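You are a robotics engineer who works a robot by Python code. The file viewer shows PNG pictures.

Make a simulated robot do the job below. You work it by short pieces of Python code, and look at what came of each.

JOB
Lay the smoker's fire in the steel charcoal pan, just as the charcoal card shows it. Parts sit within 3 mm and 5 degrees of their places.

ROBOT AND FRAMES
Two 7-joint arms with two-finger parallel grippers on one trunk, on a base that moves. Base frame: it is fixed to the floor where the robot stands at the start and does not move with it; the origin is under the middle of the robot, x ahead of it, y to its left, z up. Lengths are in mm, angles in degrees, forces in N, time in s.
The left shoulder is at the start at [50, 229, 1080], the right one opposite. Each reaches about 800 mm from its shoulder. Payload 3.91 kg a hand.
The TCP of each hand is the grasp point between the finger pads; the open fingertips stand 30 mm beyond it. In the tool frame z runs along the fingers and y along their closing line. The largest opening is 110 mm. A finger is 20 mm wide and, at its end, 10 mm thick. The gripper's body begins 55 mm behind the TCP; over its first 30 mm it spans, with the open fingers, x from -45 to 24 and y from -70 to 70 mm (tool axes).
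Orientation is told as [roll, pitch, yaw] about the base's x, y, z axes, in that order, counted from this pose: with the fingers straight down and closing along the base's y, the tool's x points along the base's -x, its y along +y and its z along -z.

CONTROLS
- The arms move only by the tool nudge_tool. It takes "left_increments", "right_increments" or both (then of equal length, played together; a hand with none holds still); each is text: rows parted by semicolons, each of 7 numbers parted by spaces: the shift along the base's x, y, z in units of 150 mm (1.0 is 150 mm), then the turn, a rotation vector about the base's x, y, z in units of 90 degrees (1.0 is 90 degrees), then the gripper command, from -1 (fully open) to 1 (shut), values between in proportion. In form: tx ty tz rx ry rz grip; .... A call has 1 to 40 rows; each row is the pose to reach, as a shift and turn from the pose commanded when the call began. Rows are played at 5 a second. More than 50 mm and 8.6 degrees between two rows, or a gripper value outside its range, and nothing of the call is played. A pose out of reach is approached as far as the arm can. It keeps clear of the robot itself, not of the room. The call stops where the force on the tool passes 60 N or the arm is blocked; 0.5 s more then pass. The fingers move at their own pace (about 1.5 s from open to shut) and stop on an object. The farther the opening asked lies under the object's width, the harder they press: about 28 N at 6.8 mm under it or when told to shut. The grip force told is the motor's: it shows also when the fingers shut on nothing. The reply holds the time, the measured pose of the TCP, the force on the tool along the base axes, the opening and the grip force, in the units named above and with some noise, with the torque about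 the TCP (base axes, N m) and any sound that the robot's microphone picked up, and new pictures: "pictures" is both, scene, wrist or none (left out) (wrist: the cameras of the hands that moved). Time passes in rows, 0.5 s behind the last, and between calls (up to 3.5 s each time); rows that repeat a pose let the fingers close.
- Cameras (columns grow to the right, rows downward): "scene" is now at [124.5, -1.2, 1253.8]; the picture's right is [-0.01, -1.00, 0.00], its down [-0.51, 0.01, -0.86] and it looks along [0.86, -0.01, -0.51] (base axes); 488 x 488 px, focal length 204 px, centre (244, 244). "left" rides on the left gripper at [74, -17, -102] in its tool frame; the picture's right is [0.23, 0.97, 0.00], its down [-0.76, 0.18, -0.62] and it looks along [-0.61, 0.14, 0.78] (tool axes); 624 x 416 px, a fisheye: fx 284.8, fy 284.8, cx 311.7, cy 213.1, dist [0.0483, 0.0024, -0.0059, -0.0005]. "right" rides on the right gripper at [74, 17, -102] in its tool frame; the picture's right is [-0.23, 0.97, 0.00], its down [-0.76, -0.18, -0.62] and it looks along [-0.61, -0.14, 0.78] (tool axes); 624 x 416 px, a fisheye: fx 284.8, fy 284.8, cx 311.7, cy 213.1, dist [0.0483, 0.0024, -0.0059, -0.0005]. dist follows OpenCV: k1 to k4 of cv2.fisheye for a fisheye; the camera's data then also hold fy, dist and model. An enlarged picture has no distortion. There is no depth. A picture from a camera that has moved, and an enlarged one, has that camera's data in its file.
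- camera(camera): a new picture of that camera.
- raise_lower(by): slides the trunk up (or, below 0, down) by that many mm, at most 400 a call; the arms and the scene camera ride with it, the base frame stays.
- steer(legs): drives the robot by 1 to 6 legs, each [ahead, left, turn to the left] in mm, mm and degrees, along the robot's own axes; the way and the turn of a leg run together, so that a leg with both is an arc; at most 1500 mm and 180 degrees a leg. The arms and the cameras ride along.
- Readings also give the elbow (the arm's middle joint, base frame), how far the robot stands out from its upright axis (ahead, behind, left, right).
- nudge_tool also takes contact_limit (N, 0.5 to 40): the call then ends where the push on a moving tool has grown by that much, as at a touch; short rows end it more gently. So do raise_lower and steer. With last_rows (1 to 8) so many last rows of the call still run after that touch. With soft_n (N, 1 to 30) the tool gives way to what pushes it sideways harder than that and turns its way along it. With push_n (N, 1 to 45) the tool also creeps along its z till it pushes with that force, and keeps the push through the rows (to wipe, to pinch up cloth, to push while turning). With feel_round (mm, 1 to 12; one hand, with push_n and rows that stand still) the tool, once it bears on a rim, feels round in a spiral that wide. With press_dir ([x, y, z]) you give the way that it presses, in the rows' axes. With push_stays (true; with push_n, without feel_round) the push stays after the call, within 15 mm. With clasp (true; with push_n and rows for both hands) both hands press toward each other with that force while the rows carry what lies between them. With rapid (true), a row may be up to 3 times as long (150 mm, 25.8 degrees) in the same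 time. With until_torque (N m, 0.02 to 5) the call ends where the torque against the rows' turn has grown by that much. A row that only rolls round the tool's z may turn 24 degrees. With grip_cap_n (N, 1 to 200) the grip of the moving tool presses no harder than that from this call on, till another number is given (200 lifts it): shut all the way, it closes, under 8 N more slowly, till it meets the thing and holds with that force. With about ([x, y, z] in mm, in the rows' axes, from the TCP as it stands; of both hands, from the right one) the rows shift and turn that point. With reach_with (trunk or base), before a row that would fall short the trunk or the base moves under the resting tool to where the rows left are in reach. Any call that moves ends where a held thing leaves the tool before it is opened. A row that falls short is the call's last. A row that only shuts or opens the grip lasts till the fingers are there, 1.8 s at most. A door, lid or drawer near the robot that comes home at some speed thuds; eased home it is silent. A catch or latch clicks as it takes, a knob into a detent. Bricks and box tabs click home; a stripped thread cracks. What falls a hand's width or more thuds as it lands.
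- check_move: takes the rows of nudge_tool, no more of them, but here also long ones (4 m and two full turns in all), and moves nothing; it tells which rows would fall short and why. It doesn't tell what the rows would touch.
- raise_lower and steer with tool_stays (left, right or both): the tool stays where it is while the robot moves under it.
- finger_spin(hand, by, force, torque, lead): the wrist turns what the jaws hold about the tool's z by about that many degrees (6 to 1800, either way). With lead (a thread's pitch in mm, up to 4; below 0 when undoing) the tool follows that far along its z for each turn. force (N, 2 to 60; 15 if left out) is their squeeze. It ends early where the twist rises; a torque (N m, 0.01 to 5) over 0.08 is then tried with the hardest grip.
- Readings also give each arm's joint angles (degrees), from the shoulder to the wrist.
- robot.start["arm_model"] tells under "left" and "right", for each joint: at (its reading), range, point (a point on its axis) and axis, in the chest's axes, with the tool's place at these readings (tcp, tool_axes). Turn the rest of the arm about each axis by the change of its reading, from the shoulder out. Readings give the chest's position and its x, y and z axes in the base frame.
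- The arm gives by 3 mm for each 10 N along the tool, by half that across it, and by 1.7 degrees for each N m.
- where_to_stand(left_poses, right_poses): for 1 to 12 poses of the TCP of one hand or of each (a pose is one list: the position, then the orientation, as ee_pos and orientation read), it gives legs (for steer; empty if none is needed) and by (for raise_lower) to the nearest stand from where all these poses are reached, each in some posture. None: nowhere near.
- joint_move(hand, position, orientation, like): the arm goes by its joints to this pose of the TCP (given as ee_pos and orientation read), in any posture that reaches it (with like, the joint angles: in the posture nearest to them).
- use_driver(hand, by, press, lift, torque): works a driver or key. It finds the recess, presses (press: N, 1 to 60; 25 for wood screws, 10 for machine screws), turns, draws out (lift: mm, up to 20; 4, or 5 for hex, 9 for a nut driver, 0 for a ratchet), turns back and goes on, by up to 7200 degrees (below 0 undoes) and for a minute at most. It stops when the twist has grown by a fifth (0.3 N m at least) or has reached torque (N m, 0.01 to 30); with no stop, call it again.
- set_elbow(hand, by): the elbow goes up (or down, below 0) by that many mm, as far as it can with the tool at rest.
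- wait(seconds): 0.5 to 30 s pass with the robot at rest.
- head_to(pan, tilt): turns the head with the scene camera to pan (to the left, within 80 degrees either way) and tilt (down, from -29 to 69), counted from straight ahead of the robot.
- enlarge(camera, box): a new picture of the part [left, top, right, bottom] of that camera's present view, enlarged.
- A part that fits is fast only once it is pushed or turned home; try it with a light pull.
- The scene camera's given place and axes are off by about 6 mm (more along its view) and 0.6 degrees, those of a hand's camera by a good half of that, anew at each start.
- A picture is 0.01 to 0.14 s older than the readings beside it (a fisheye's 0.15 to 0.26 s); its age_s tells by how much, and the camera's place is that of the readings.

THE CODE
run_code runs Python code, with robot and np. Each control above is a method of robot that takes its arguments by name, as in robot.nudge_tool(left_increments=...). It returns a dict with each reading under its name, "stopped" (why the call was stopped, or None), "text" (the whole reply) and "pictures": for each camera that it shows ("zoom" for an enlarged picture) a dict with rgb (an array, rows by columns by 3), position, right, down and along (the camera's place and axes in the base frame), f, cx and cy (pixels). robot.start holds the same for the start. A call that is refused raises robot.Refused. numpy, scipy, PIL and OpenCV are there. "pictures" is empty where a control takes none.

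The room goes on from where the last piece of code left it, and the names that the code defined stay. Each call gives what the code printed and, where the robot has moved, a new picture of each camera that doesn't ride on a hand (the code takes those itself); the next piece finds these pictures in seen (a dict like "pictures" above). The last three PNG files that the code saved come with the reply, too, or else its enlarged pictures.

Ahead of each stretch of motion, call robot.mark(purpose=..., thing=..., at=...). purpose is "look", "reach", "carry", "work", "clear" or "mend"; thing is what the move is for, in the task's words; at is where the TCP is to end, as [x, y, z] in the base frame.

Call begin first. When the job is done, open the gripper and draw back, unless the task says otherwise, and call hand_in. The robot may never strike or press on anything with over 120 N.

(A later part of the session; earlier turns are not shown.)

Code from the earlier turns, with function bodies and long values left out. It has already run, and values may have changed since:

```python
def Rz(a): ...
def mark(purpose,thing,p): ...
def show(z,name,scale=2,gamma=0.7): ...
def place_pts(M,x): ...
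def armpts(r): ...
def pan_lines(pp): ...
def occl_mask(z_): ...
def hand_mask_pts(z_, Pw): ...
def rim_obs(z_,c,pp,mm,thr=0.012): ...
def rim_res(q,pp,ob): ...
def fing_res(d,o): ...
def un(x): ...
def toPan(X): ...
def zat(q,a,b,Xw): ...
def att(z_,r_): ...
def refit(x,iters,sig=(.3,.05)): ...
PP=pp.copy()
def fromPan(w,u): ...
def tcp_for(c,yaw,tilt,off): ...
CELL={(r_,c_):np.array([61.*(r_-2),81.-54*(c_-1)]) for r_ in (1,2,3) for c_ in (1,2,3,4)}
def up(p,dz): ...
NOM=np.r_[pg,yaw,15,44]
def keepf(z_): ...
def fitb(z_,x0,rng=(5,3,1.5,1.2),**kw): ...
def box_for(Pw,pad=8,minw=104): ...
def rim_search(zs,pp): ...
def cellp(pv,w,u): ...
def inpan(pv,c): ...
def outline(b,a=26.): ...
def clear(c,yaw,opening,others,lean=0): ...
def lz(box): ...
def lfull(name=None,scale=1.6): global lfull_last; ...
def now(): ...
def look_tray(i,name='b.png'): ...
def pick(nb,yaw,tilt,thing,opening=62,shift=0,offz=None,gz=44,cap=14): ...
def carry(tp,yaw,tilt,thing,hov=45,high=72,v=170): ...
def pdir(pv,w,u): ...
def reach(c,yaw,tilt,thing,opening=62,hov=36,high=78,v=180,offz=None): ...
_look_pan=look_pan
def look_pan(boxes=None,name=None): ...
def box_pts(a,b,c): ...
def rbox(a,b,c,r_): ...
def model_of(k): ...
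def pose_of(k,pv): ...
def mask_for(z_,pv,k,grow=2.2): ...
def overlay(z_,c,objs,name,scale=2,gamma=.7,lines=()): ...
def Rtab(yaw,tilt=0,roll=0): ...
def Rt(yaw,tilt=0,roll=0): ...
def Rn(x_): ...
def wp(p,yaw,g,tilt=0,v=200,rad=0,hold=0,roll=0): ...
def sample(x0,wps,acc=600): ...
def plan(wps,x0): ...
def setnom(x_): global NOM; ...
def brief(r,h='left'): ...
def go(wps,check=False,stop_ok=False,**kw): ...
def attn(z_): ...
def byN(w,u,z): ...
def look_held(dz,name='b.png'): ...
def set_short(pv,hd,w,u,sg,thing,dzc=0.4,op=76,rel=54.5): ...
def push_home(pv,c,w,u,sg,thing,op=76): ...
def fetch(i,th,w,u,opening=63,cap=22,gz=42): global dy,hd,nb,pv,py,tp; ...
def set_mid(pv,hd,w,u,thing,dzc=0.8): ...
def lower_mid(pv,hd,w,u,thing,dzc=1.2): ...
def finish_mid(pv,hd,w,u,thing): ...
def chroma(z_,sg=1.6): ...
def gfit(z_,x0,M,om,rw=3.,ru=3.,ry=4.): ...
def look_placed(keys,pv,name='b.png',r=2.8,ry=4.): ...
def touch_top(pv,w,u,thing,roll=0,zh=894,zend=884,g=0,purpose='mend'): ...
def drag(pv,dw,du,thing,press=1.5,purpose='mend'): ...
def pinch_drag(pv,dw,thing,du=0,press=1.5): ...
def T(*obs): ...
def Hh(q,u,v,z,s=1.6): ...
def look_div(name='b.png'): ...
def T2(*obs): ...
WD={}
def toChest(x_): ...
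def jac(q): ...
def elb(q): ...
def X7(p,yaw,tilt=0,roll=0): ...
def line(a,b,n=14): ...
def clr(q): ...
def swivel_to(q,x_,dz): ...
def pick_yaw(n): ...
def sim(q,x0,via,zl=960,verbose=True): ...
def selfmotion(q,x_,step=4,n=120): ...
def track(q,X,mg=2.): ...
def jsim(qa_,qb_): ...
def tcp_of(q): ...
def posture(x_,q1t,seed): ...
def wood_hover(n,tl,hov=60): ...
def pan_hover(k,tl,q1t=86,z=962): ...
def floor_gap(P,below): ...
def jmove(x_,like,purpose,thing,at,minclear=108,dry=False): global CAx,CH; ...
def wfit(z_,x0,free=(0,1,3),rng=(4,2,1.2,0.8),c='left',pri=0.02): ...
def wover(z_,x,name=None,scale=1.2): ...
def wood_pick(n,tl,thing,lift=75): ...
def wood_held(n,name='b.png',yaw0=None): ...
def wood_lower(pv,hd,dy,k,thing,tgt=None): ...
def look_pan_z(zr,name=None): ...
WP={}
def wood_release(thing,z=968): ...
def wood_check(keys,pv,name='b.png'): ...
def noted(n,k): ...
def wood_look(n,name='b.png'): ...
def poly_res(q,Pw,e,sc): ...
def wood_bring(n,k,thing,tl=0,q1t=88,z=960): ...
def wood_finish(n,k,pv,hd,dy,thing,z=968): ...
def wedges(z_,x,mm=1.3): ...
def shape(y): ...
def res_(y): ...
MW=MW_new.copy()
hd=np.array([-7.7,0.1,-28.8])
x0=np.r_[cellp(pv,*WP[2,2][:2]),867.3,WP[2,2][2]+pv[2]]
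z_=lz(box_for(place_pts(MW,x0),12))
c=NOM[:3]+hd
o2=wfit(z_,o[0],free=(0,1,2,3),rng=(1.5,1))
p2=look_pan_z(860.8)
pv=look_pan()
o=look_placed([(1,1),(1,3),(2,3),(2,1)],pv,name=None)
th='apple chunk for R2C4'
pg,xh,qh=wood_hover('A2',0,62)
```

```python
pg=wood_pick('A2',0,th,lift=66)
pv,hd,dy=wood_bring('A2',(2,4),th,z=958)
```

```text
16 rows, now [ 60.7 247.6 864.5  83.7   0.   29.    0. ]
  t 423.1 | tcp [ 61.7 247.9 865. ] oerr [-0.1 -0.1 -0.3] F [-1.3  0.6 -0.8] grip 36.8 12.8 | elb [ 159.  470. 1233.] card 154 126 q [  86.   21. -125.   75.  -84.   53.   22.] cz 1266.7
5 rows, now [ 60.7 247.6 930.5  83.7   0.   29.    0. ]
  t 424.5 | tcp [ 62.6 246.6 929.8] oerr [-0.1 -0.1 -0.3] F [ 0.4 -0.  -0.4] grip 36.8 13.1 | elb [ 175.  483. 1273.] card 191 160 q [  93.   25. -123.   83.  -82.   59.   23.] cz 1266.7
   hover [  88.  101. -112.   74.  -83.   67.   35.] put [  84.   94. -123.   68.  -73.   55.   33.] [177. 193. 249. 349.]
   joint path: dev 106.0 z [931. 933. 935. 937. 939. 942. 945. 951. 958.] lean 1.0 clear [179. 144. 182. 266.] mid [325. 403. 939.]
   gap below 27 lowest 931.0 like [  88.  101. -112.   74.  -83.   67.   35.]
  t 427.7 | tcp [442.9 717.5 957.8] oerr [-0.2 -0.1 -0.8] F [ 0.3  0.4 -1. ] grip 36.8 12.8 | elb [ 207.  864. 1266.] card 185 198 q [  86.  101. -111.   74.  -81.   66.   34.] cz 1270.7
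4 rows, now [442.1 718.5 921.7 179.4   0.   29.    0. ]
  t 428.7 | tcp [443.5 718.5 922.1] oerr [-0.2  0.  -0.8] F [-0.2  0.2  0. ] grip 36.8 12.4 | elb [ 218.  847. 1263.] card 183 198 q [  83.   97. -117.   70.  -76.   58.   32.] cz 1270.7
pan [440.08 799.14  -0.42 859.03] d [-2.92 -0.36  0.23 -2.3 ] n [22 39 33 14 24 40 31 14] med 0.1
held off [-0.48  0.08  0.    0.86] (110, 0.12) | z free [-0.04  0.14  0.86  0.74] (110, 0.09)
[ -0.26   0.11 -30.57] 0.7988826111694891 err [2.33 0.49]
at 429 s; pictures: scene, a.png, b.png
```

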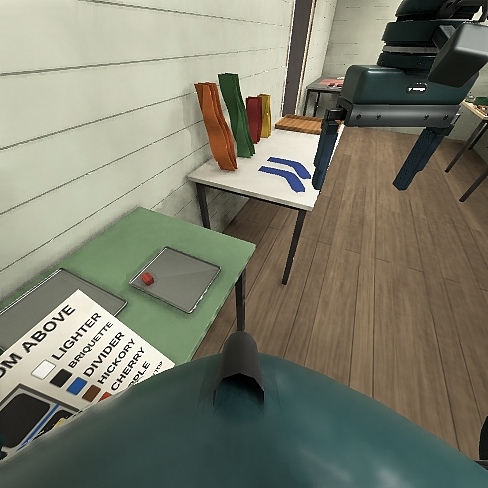

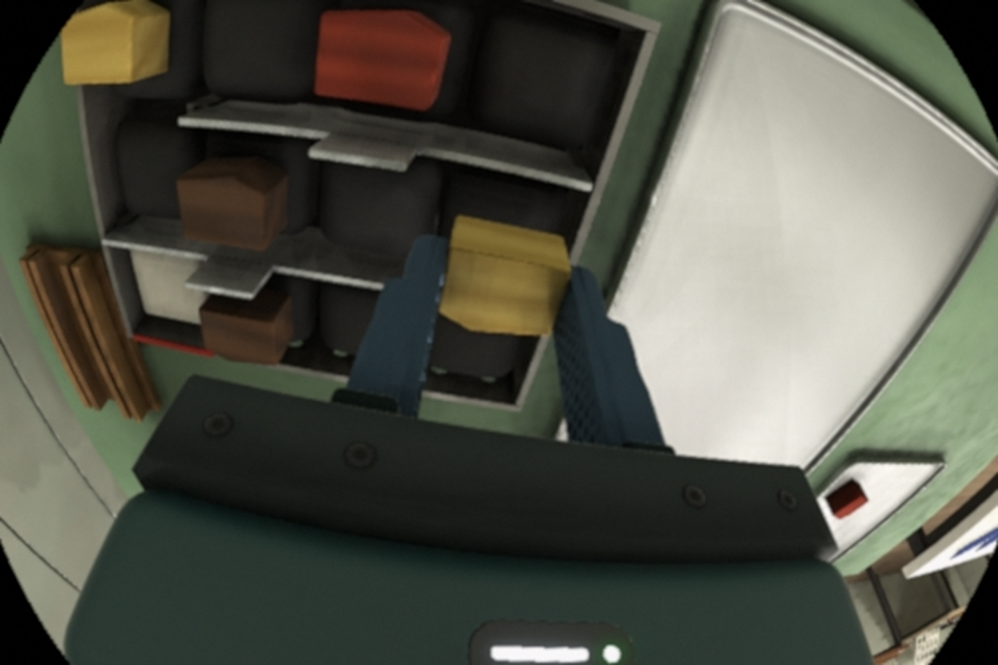

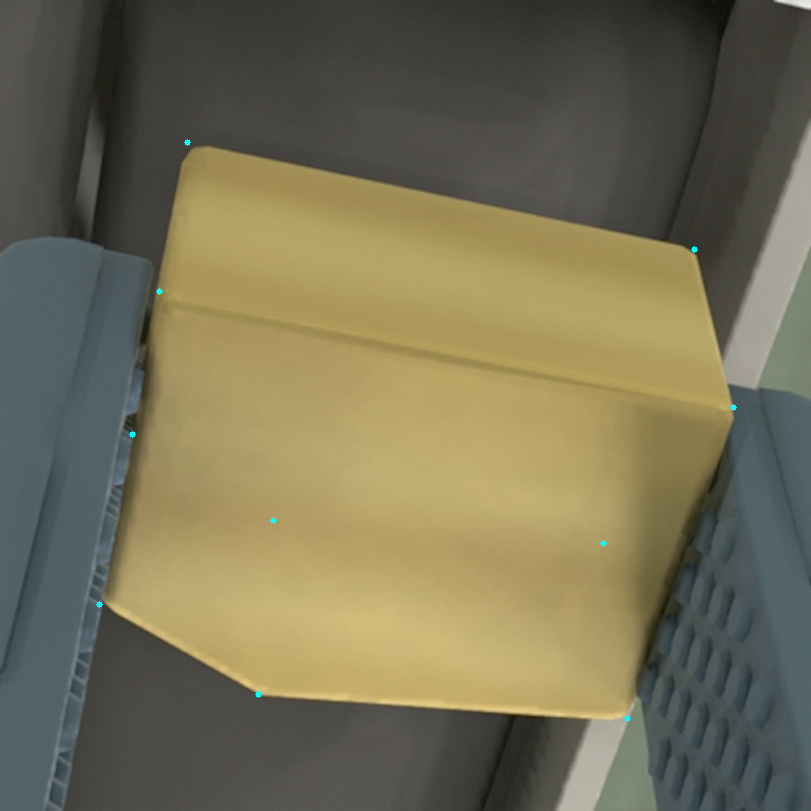

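```python
wood_check([(3,3),(2,2),(1,2)],pv,None); o=look_placed([(3,4),(2,3)],pv,name=None)
pv=wood_finish('A2',(2,4),pv,hd,dy,th,z=960)
```

```text
(3, 3) err [ 0.5 -0.6] yaw -0.8 (109, 0.15) z free [ 0.6 -1.3] 2.1
(2, 2) err [-0.4  1. ] yaw -0.0 (86, 0.1) z free [0.1 0.4] 0.8
(1, 2) err [-1.6  0.4] yaw -0.7 (70, 0.16) z free [-0.2 -0.4] 1.4
(3, 4) at [ 63.24 -81.7    0.62] err [ 2.24 -0.7 ] 120 0.291
(2, 3) at [  0.4  -27.02   0.  ] err [ 0.4  -0.02] 109 0.194
11 rows, now [439.7 718.  898.2 178.8   0.   29.    0. ]
  t 431.1 | tcp [439.5 717.3 898.2] oerr [-0.2  0.  -0.7] F [-0.1 -0.4 -0.3] grip 36.8 12.4 | elb [ 225.  834. 1262.] card 182 198 q [  80.   94. -120.   68.  -72.   53.   30.] cz 1270.6
   {'stopped in row 9 (left hand)': "the force on the tool changed by as much as was asked; the commanded pose now lies on the row's line, as far along as the tool got"}
pan [444.89 799.35  -0.49 861.84] d [ 1.89 -0.15  0.16  0.51] n [19  0 17  5 21  0 17  0] med 0.13
chunk [-4.71 -0.25] centre z 867.1
Traceback (most recent call last):
  File "code191", line 2, in <module>
    pv=wood_finish('A2',(2,4),pv,hd,dy,th,z=960)
  File "code180", line 4, in wood_finish
    assert np.linalg.norm(e)<1.6 and S['r']['stopped'], e
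           ^^^^^^^^^^^^^^^^^^^^^^^^^^^^^^^^^^^^^^^^^^^
AssertionError: [-4.71 -0.25]
at 431 s; pictures: scene, 1307_zoom.png, 1308_zoom.png, 1309_zoom.png
```

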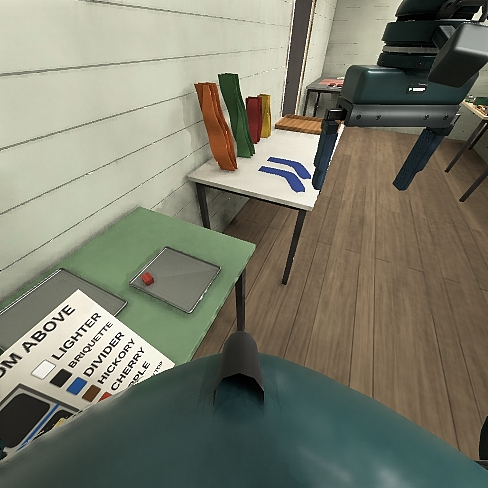

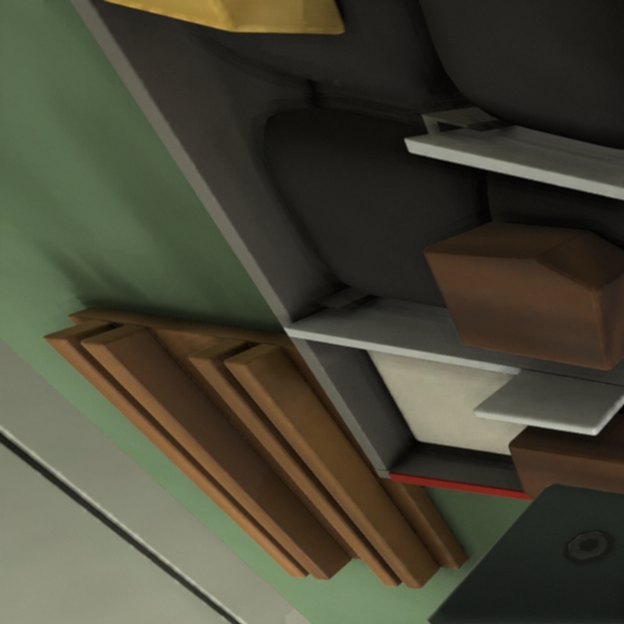

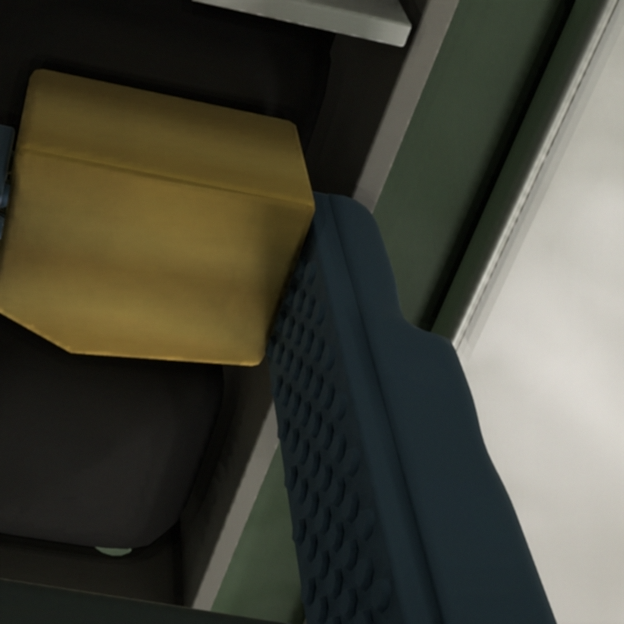

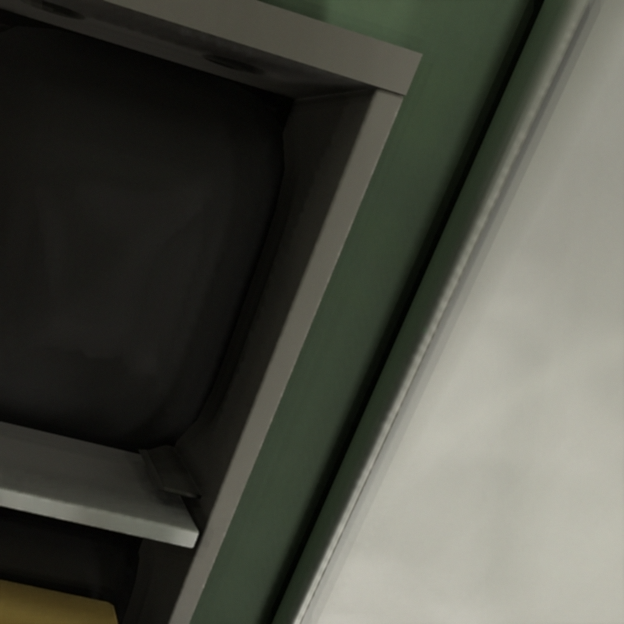

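```python
lfull('a.png'); c=NOM[:3]+hd
def ref_chunks(keys,c,pg_):
    for k in keys:
        x0=np.r_[cellp(pg_,*WP[k][:2]),c[2],WP[k][2]+pg_[2]]; z_=lz(box_for(place_pts(MW,x0),12)); o=wfit(z_,x0); o2=wfit(z_,o[0],free=(0,1,2,3),rng=(1.5,1),pri=.3)
        print(k,'held in pan by this',Rz(pg_[2])[:2,:2].T@(c[:2]-o[0][:2])+WP[k][:2],Rz(pg_[2])[:2,:2].T@(c[:2]-o2[0][:2])+WP[k][:2],o[1:],round(o2[0][2]-c[2],1))
WP[3,3][:2]=[61.4,-27.9]; WP[2,2][:2]=[0.6,27.2]; WP[1,2][:2]=[-61,26.6]; WP[3,1][:2]=[61.9,82.3]
pg_=PP.copy(); pg_[0]=441; ref_chunks([(3,3),(2,2)],c,pg_)
PP[0]=441; p2=_look_pan([[330,0,480,150],[215,0,365,150],[290,130,440,280],[40,40,190,190]]); PP[0]=442; print(inpan(p2,c)-CELL[2,4])
```

```text
(3, 3) held in pan by this [ -0.9  -81.74] [ -0.9  -81.15] (109, 0.12) 1.5
(2, 2) held in pan by this [  0.28 -82.01] [ -0.14 -81.45] (87, 0.1) 0.7
pan [441.03 799.32  -0.45 861.84] d [ 0.03 -0.18  0.2   0.51] n [17  3 12  0 22  5 14  0] med 0.14
[-0.91 -0.18]
at 431 s; pictures: a.png
```

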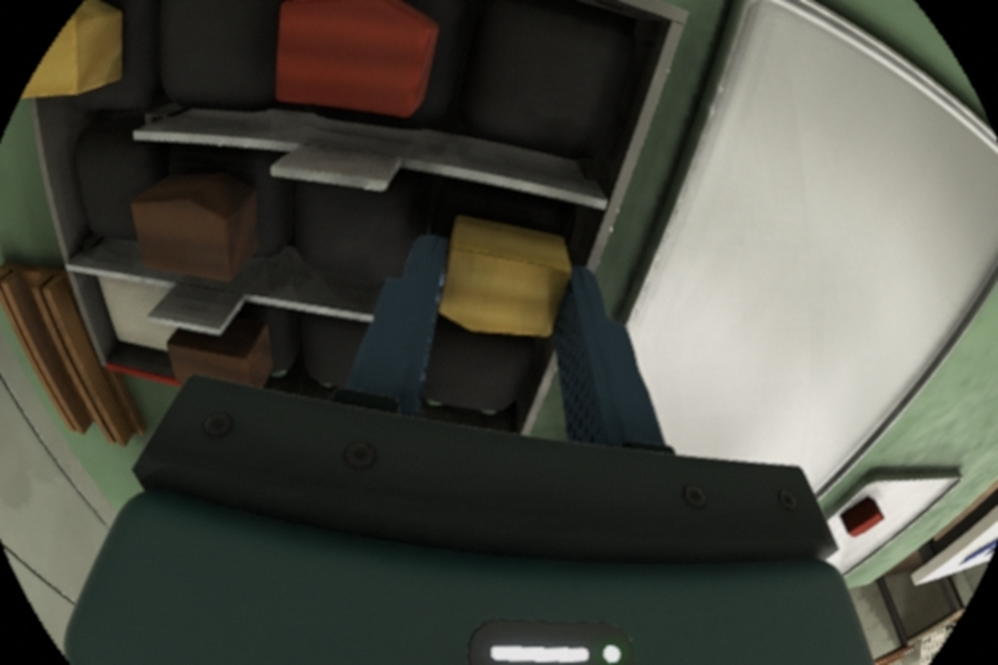

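```python
wood_release(th,z=962); noted('A2',(2,4))
lfull('a.png'); pv=look_pan(); wood_check([(2,4),(3,3)],pv,'c.png'); o=look_placed([(3,4),(1,4)],pv,name='b.png')
```

```text
7 rows, now [439.7 718.  962.  178.8   0.   48.    0. ]
  t 433.1 | tcp [439.7 717.  962.6] oerr [-0.2 -0.1 -0.7] F [-0.9 -0.7  0. ] grip 48.1 0.0 | elb [ 205.  866. 1270.] card 188 201 q [  82.  102. -108.   75.  -81.   66.   34.] cz 1270.7
pan [440.96 800.14  -0.5  861.36] d [-1.04  0.64  0.15  0.03] n [31 34 34 16 32 37 36 18] med 0.11
(2, 4) err [-0.8 -0.2] yaw -0.1 (110, 0.17) z free [-0.1 -0.1] 1.9
(3, 3) err [ 0.6 -0.6] yaw -0.7 (107, 0.13) z free [ 0.6 -1.2] 2.5
(3, 4) at [ 63.2  -81.58   0.12] err [ 2.2  -0.58] 120 0.294
(1, 4) at [-61.12 -81.02   0.5 ] err [-0.12 -0.02] 117 0.286
at 433 s; pictures: scene, a.png, c.png, b.png
```

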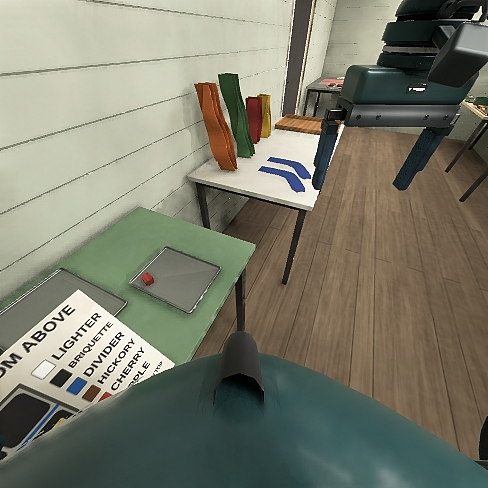

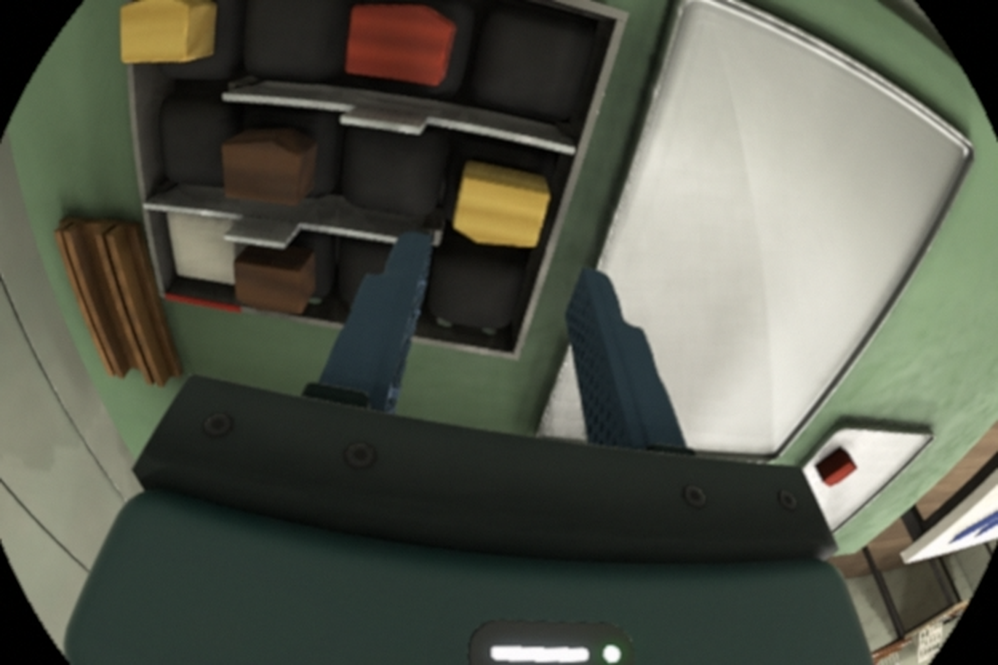

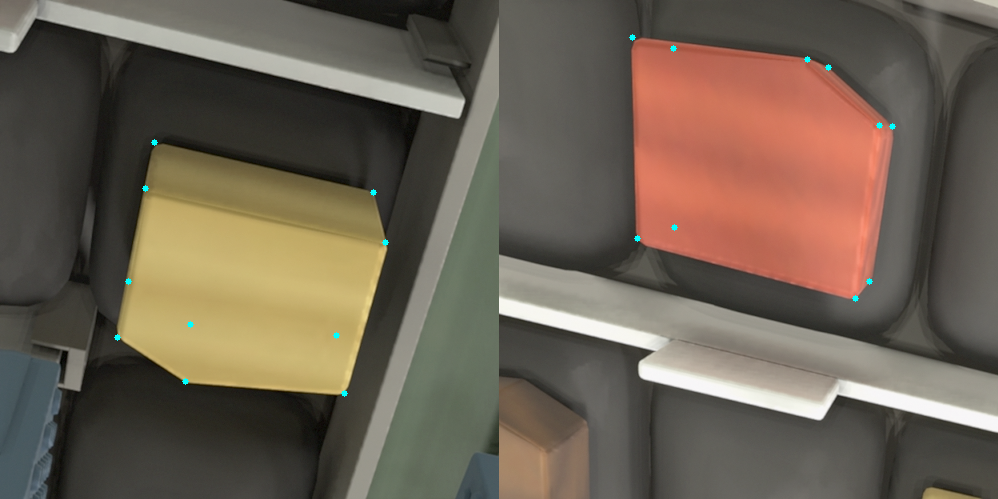

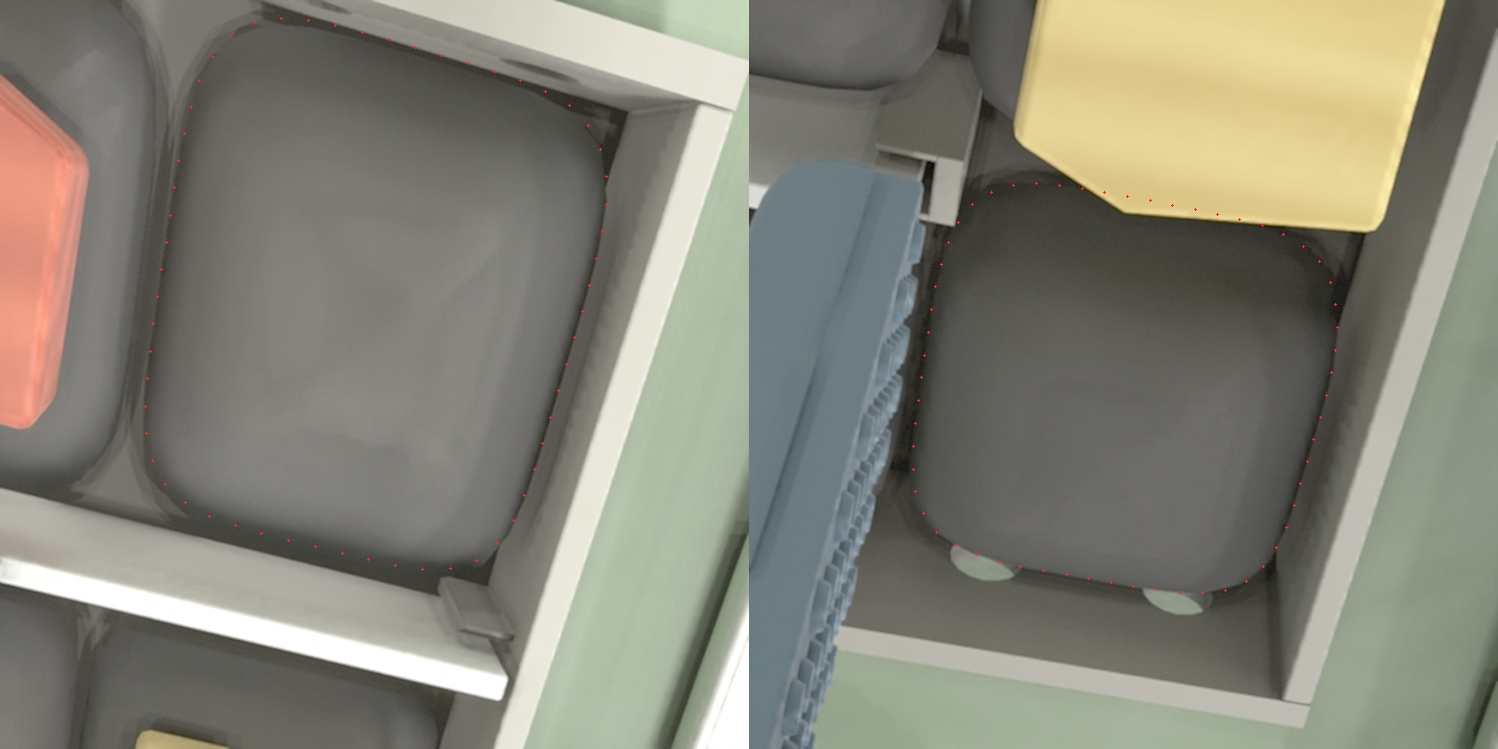

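```python
th='cherry chunk for R1C4'; WD['C1']=np.array([237.5,313.2,833.5,160.]); pg,xh,qh=wood_hover('C1',0,60); jmove(xh,qh,'reach',th,pg); wood_look('C1')
```

```text
C1 clear at pick [175. 127. 179. 280.]
   joint path: dev 45.0 z [963. 946. 934. 926. 921. 919. 919. 921. 924.] lean 5.0 clear [182. 159. 168. 263.] mid [363. 472. 921.]
   gap below 35 lowest 919.0 like [  99.   40. -138.   76.  -69.   52.  -19.]
  t 435.7 | tcp [237.9 312.6 925. ] oerr [ 0.2 -0.2 -0.6] F [-0.   0.3  0.2] grip 48.1 0.0 | elb [ 223.  556. 1288.] card 201 156 q [  98.   41. -136.   76.  -71.   53.  -20.] cz 1270.0
C1 [237.01 312.15 833.5  158.48] d [-0.49 -1.05  0.   -1.52] (110, 0.06)
at 436 s; pictures: scene, a.png, b.png
```

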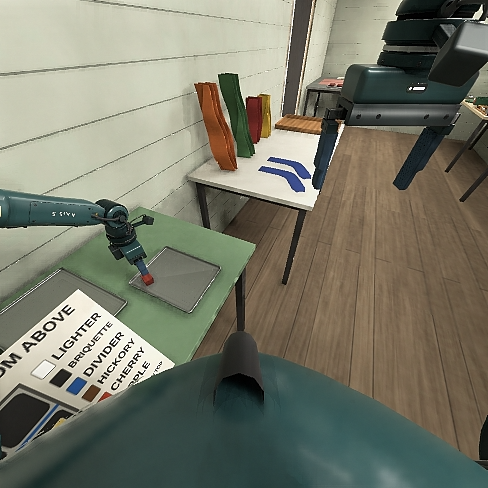

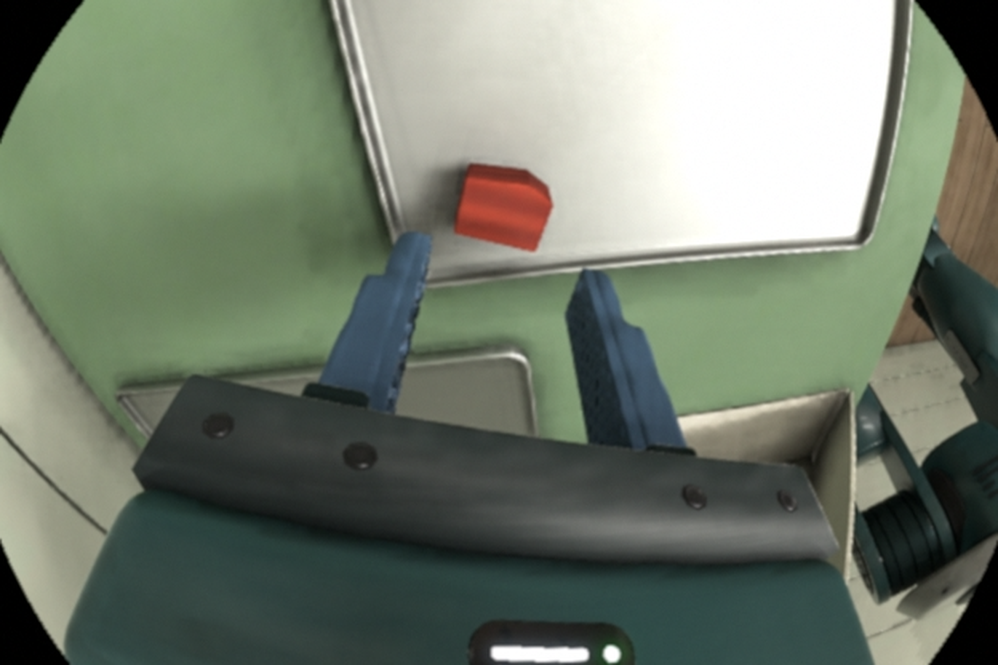

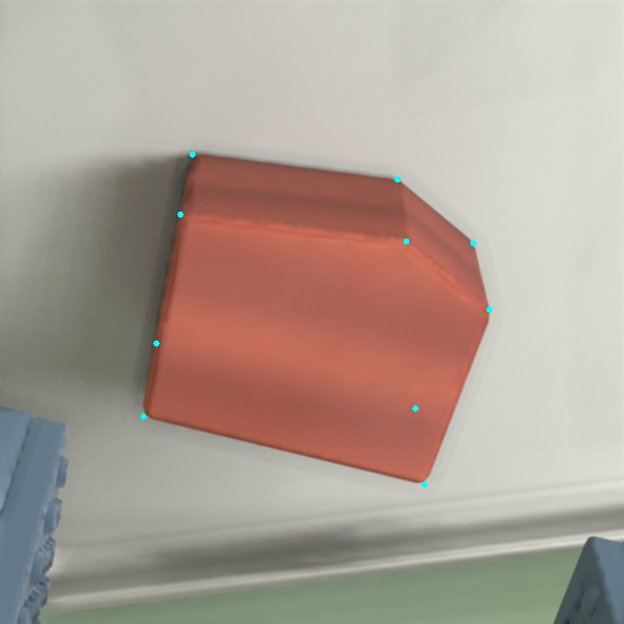

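```python
pg=wood_pick('C1',0,th,lift=66)
pv,hd,dy=wood_bring('C1',(1,4),th,z=955); ref_chunks([(2,4)],NOM[:3]+hd-[0,0,NOM[2]+hd[2]-(867.8+pv[5]-PP[5])],pv)
```

```text
16 rows, now [237.  312.1 864.5  68.5   0.   29.    0. ]
  t 439.9 | tcp [237.7 311.5 862.8] oerr [ 0.3 -0.  -0.4] F [-0.5  0.3  1.2] grip 36.9 12.6 | elb [ 218.  552. 1228.] card 157 117 q [  84.   40. -124.   68.  -79.   53.  -21.] cz 1269.1
5 rows, now [237.  312.1 930.5  68.5   0.   29.    0. ]
  t 441.2 | tcp [238.2 312.4 931.3] oerr [ 0.3 -0.  -0.4] F [ 0.2 -0.6  0.1] grip 36.9 13.1 | elb [ 235.  571. 1271.] card 189 154 q [  92.   45. -123.   77.  -80.   60.  -19.] cz 1269.1
   hover [  88.  110. -112.   92.  -90.   66.   46.] put [  87.  104. -124.   86.  -87.   54.   46.] [182. 174. 190. 289.]
   joint path: dev 48.0 z [931. 931. 931. 933. 935. 938. 943. 948. 955.] lean 2.0 clear [181. 153. 168. 252.] mid [355. 499. 935.]
   gap below 26 lowest 931.0 like [  88.  110. -112.   92.  -90.   66.   45.]
  t 444.0 | tcp [381.7 718.9 955.1] oerr [ 0.1 -0.  -0.4] F [ 0.2 -0.3 -1.4] grip 36.9 12.8 | elb [ 180.  901. 1278.] card 194 190 q [  84.  109. -110.   91.  -89.   64.   45.] cz 1274.5
3 rows, now [380.1 719.2 921.7 179.4   0.   29.    0. ]
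  t 445.0 | tcp [381.9 718.1 921.7] oerr [ 0.2  0.2 -0.7] F [ 0.2 -0.6 -0.8] grip 36.9 12.9 | elb [ 193.  884. 1275.] card 192 186 q [  83.  106. -116.   88.  -86.   57.   44.] cz 1274.5
pan [439.29 799.36  -0.6  857.33] d [-2.71 -0.14  0.05 -4.  ] n [24  0 18 13 22  0 18 14] med 0.16
held off [-1.46  0.    0.    0.15] (110, 0.16) | z free [-0.54  0.13  2.06 -0.01] (110, 0.06)
[ -1.     0.07 -29.97] 0.071700044410278 err [1.63 0.28]
(2, 4) held in pan by this [-60.  -81.2] [-60.16 -81.37] (110, 0.27) 2.5
at 445 s; pictures: scene, a.png, b.png
```

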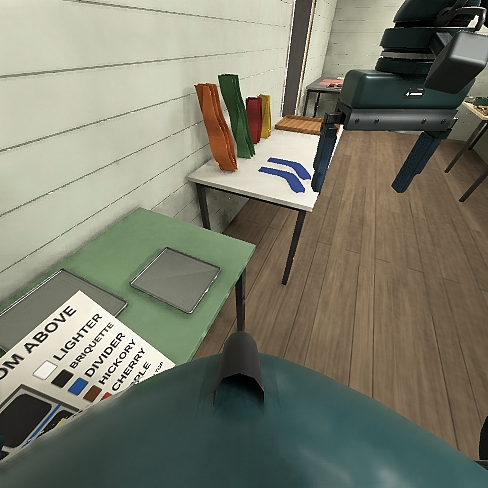

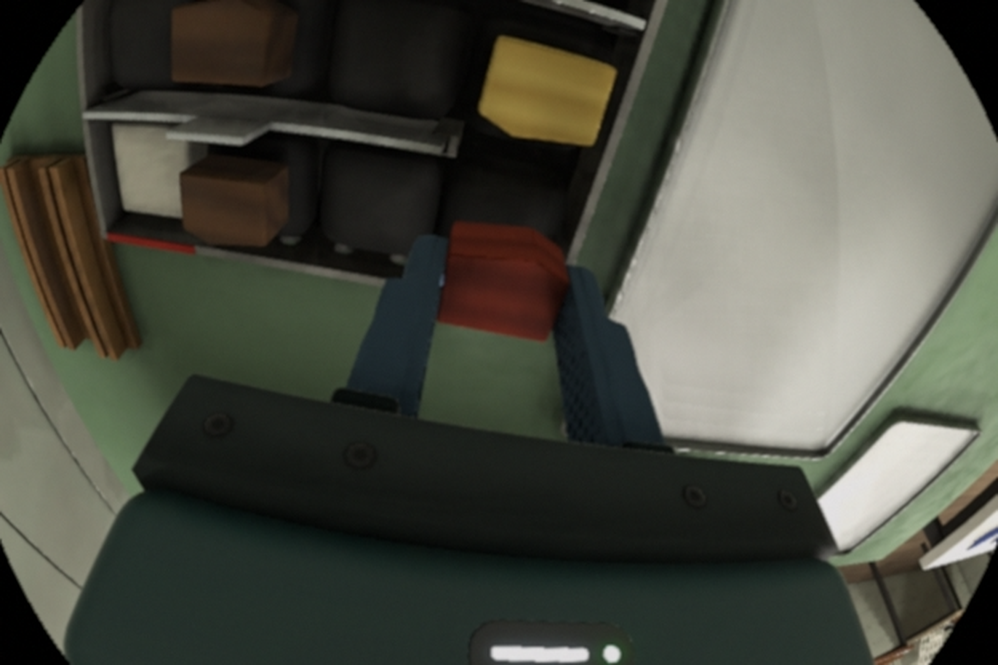

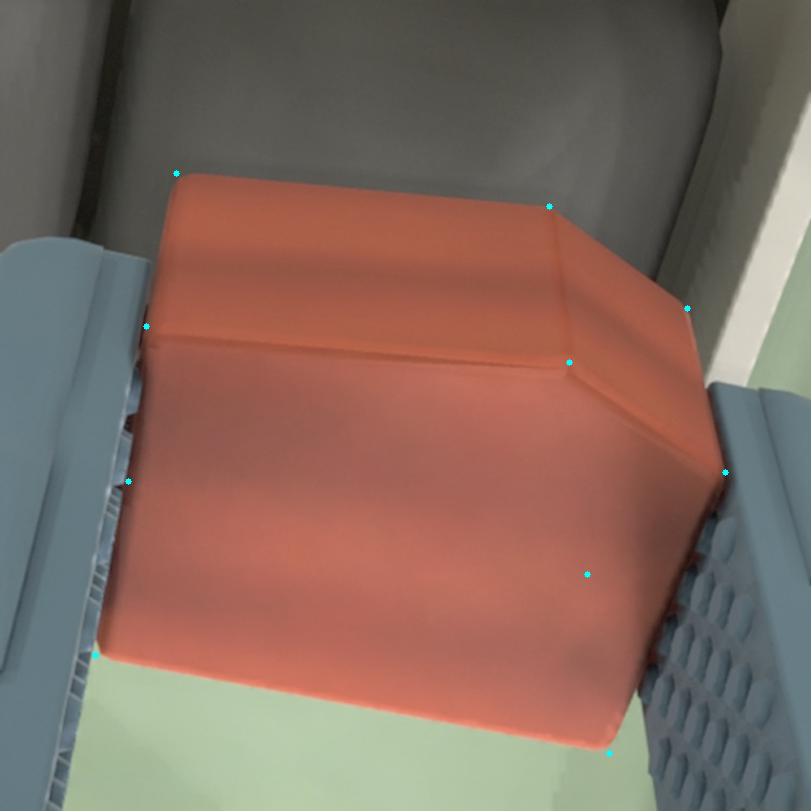

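```python
hd=np.array([-0.7,0.1,-29.4]); WP[2,4][:2]=[-0.4,-81.1]
pv=wood_lower(pv,hd,dy,(1,4),th,tgt=np.array(CELL[1,4])+[0.3,0]); lfull('a.png'); pg_=pv.copy(); pg_[0]=440.3; ref_chunks([(2,4),(1,2),(2,2)],NOM[:3]+hd,pg_)
```

```text
12 rows, now [378.5 718.9 896.6 179.3   0.   29.    0. ]
  t 447.4 | tcp [379.3 718.8 896.6] oerr [ 0.2  0.1 -0.5] F [-0.   0.3  1.2] grip 36.9 12.9 | elb [ 202.  872. 1273.] card 191 182 q [  81.  103. -120.   86.  -84.   52.   44.] cz 1274.4
   {'stopped in row 10 (left hand)': "the force on the tool changed by as much as was asked; the commanded pose now lies on the row's line, as far along as the tool got"}
pan [441.07 799.83  -0.67 860.67] d [-0.93  0.33 -0.02 -0.66] n [18  0 13 15 18  0 14 17] med 0.15
chunk [-1.36 -0.58] centre z 867.8
(2, 4) held in pan by this [-63.01 -81.95] [-63.05 -82.11] (110, 0.28) 2.0
(1, 2) held in pan by this [-62.44 -82.34] [-62.69 -82.09] (83, 0.11) 0.4
(2, 2) held in pan by this [-62.8  -82.41] [-62.81 -81.64] (109, 0.12) 0.9
at 447 s; pictures: scene, a.png
```

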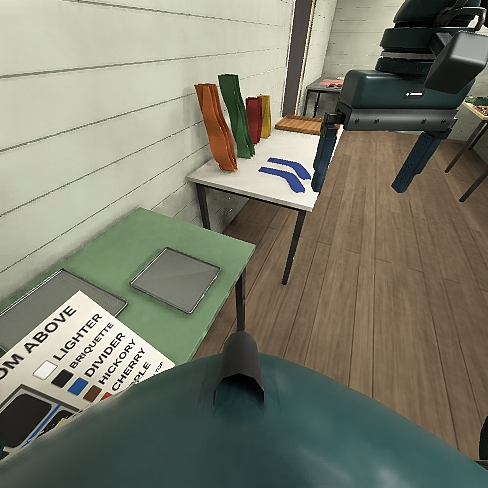

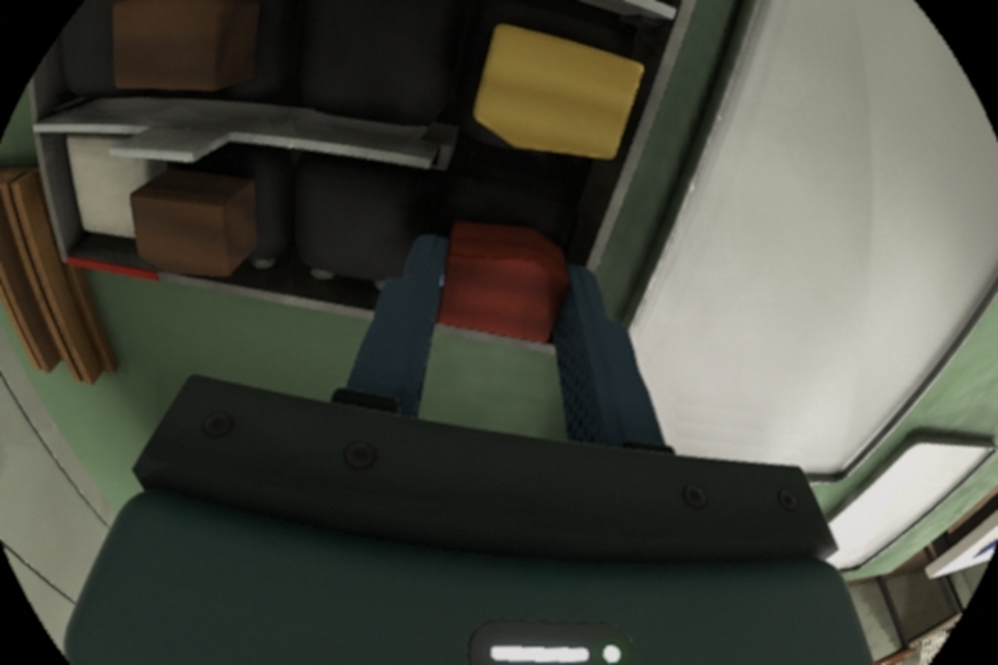

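```python
p=NOM[:3].copy(); yw=NOM[3]; p2=p+pdir(pv,1.7,0.9)
mark('carry',th,p2)
go([wp(up(p,2.5),yw,29,v=10,rad=1),wp(up(p2,2.5),yw,29,v=8,rad=1),wp(up(p2,-2.5),yw,29,v=8)],contact_limit=3,stop_ok=True)
pv=look_pan(); print(inpan(pv,NOM[:3]+hd)-CELL[1,4]); pg_=pv.copy(); ref_chunks([(2,4),(1,2),(2,2)],NOM[:3]+hd,pg_); show(lfull_last,'a.png',1.6)
```

```text
6 rows, now [380.2 719.8 895.5 179.3   0.   29.    0. ]
  t 449.3 | tcp [381.4 719.2 895.5] oerr [ 0.2  0.1 -0.5] F [ 0.1 -0.1  0.4] grip 36.9 12.8 | elb [ 199.  868. 1274.] card 192 182 q [  81.  103. -120.   86.  -84.   52.   44.] cz 1274.5
   {'stopped in row 6 (left hand)': "the force on the tool changed by as much as was asked; the commanded pose now lies on the row's line, as far along as the tool got"}
pan [440.94 799.77  -0.65 859.64] d [-1.06  0.27  0.   -1.69] n [18  0 13 15 19  0 14 17] med 0.14
[0.43 0.42]
(2, 4) held in pan by this [-61.1  -80.93] [-61.22 -81.09] (110, 0.28) 2.1
(1, 2) held in pan by this [-60.58 -81.3 ] [-60.92 -80.97] (83, 0.11) 0.6
(2, 2) held in pan by this [-60.99 -81.39] [-61.   -80.66] (109, 0.12) 0.9
at 449 s; pictures: scene, a.png
```

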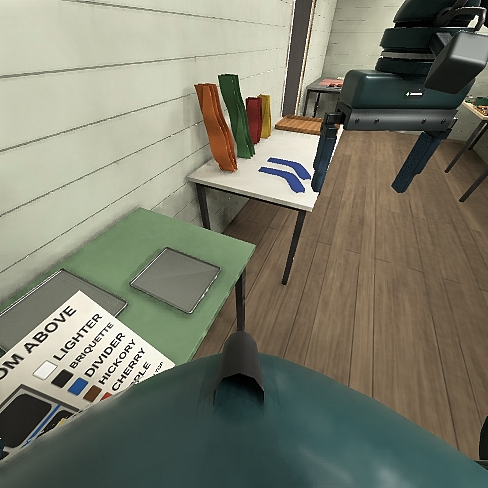

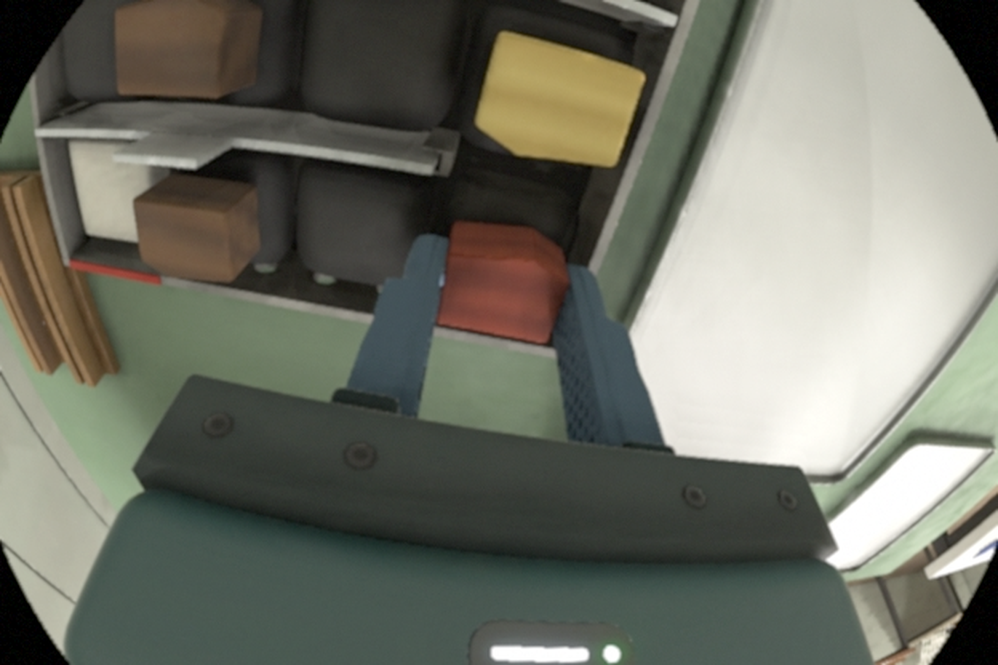

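```python
p=NOM[:3].copy(); yw=NOM[3]; pe=np.array([425,790,1050.]); noted('C1',(1,4))
mark('clear',th,pe)
go([wp(p,yw,48,hold=1),wp(up(p,16),yw,48,v=40,rad=5),wp(up(p,62),yw,60,v=110,rad=25),wp(pe,yw,110,12,v=150)])
lfull('a.png'); zf=lz([190,0,430,240]); show(zf,'c.png',2,0.6); pv=look_pan()
```

```text
11 rows, now [ 425.   790.  1050.   179.3   12.   110.     0. ]
  t 452.2 | tcp [ 424.   788.2 1050.8] oerr [ 0.   0.1 -0.7] F [-0.5  0.  -0.2] grip 109.7 0.1 | elb [ 133.  943. 1292.] card 208 205 q [ 84. 122. -95.  92. -94.  69.  35.] cz 1276.8
pan [442.46 800.22  -0.46 859.66] d [ 0.46  0.72  0.19 -1.67] n [38 27 22 19 38 27 20 20] med 0.11
at 452 s; pictures: scene, a.png, c.png
```

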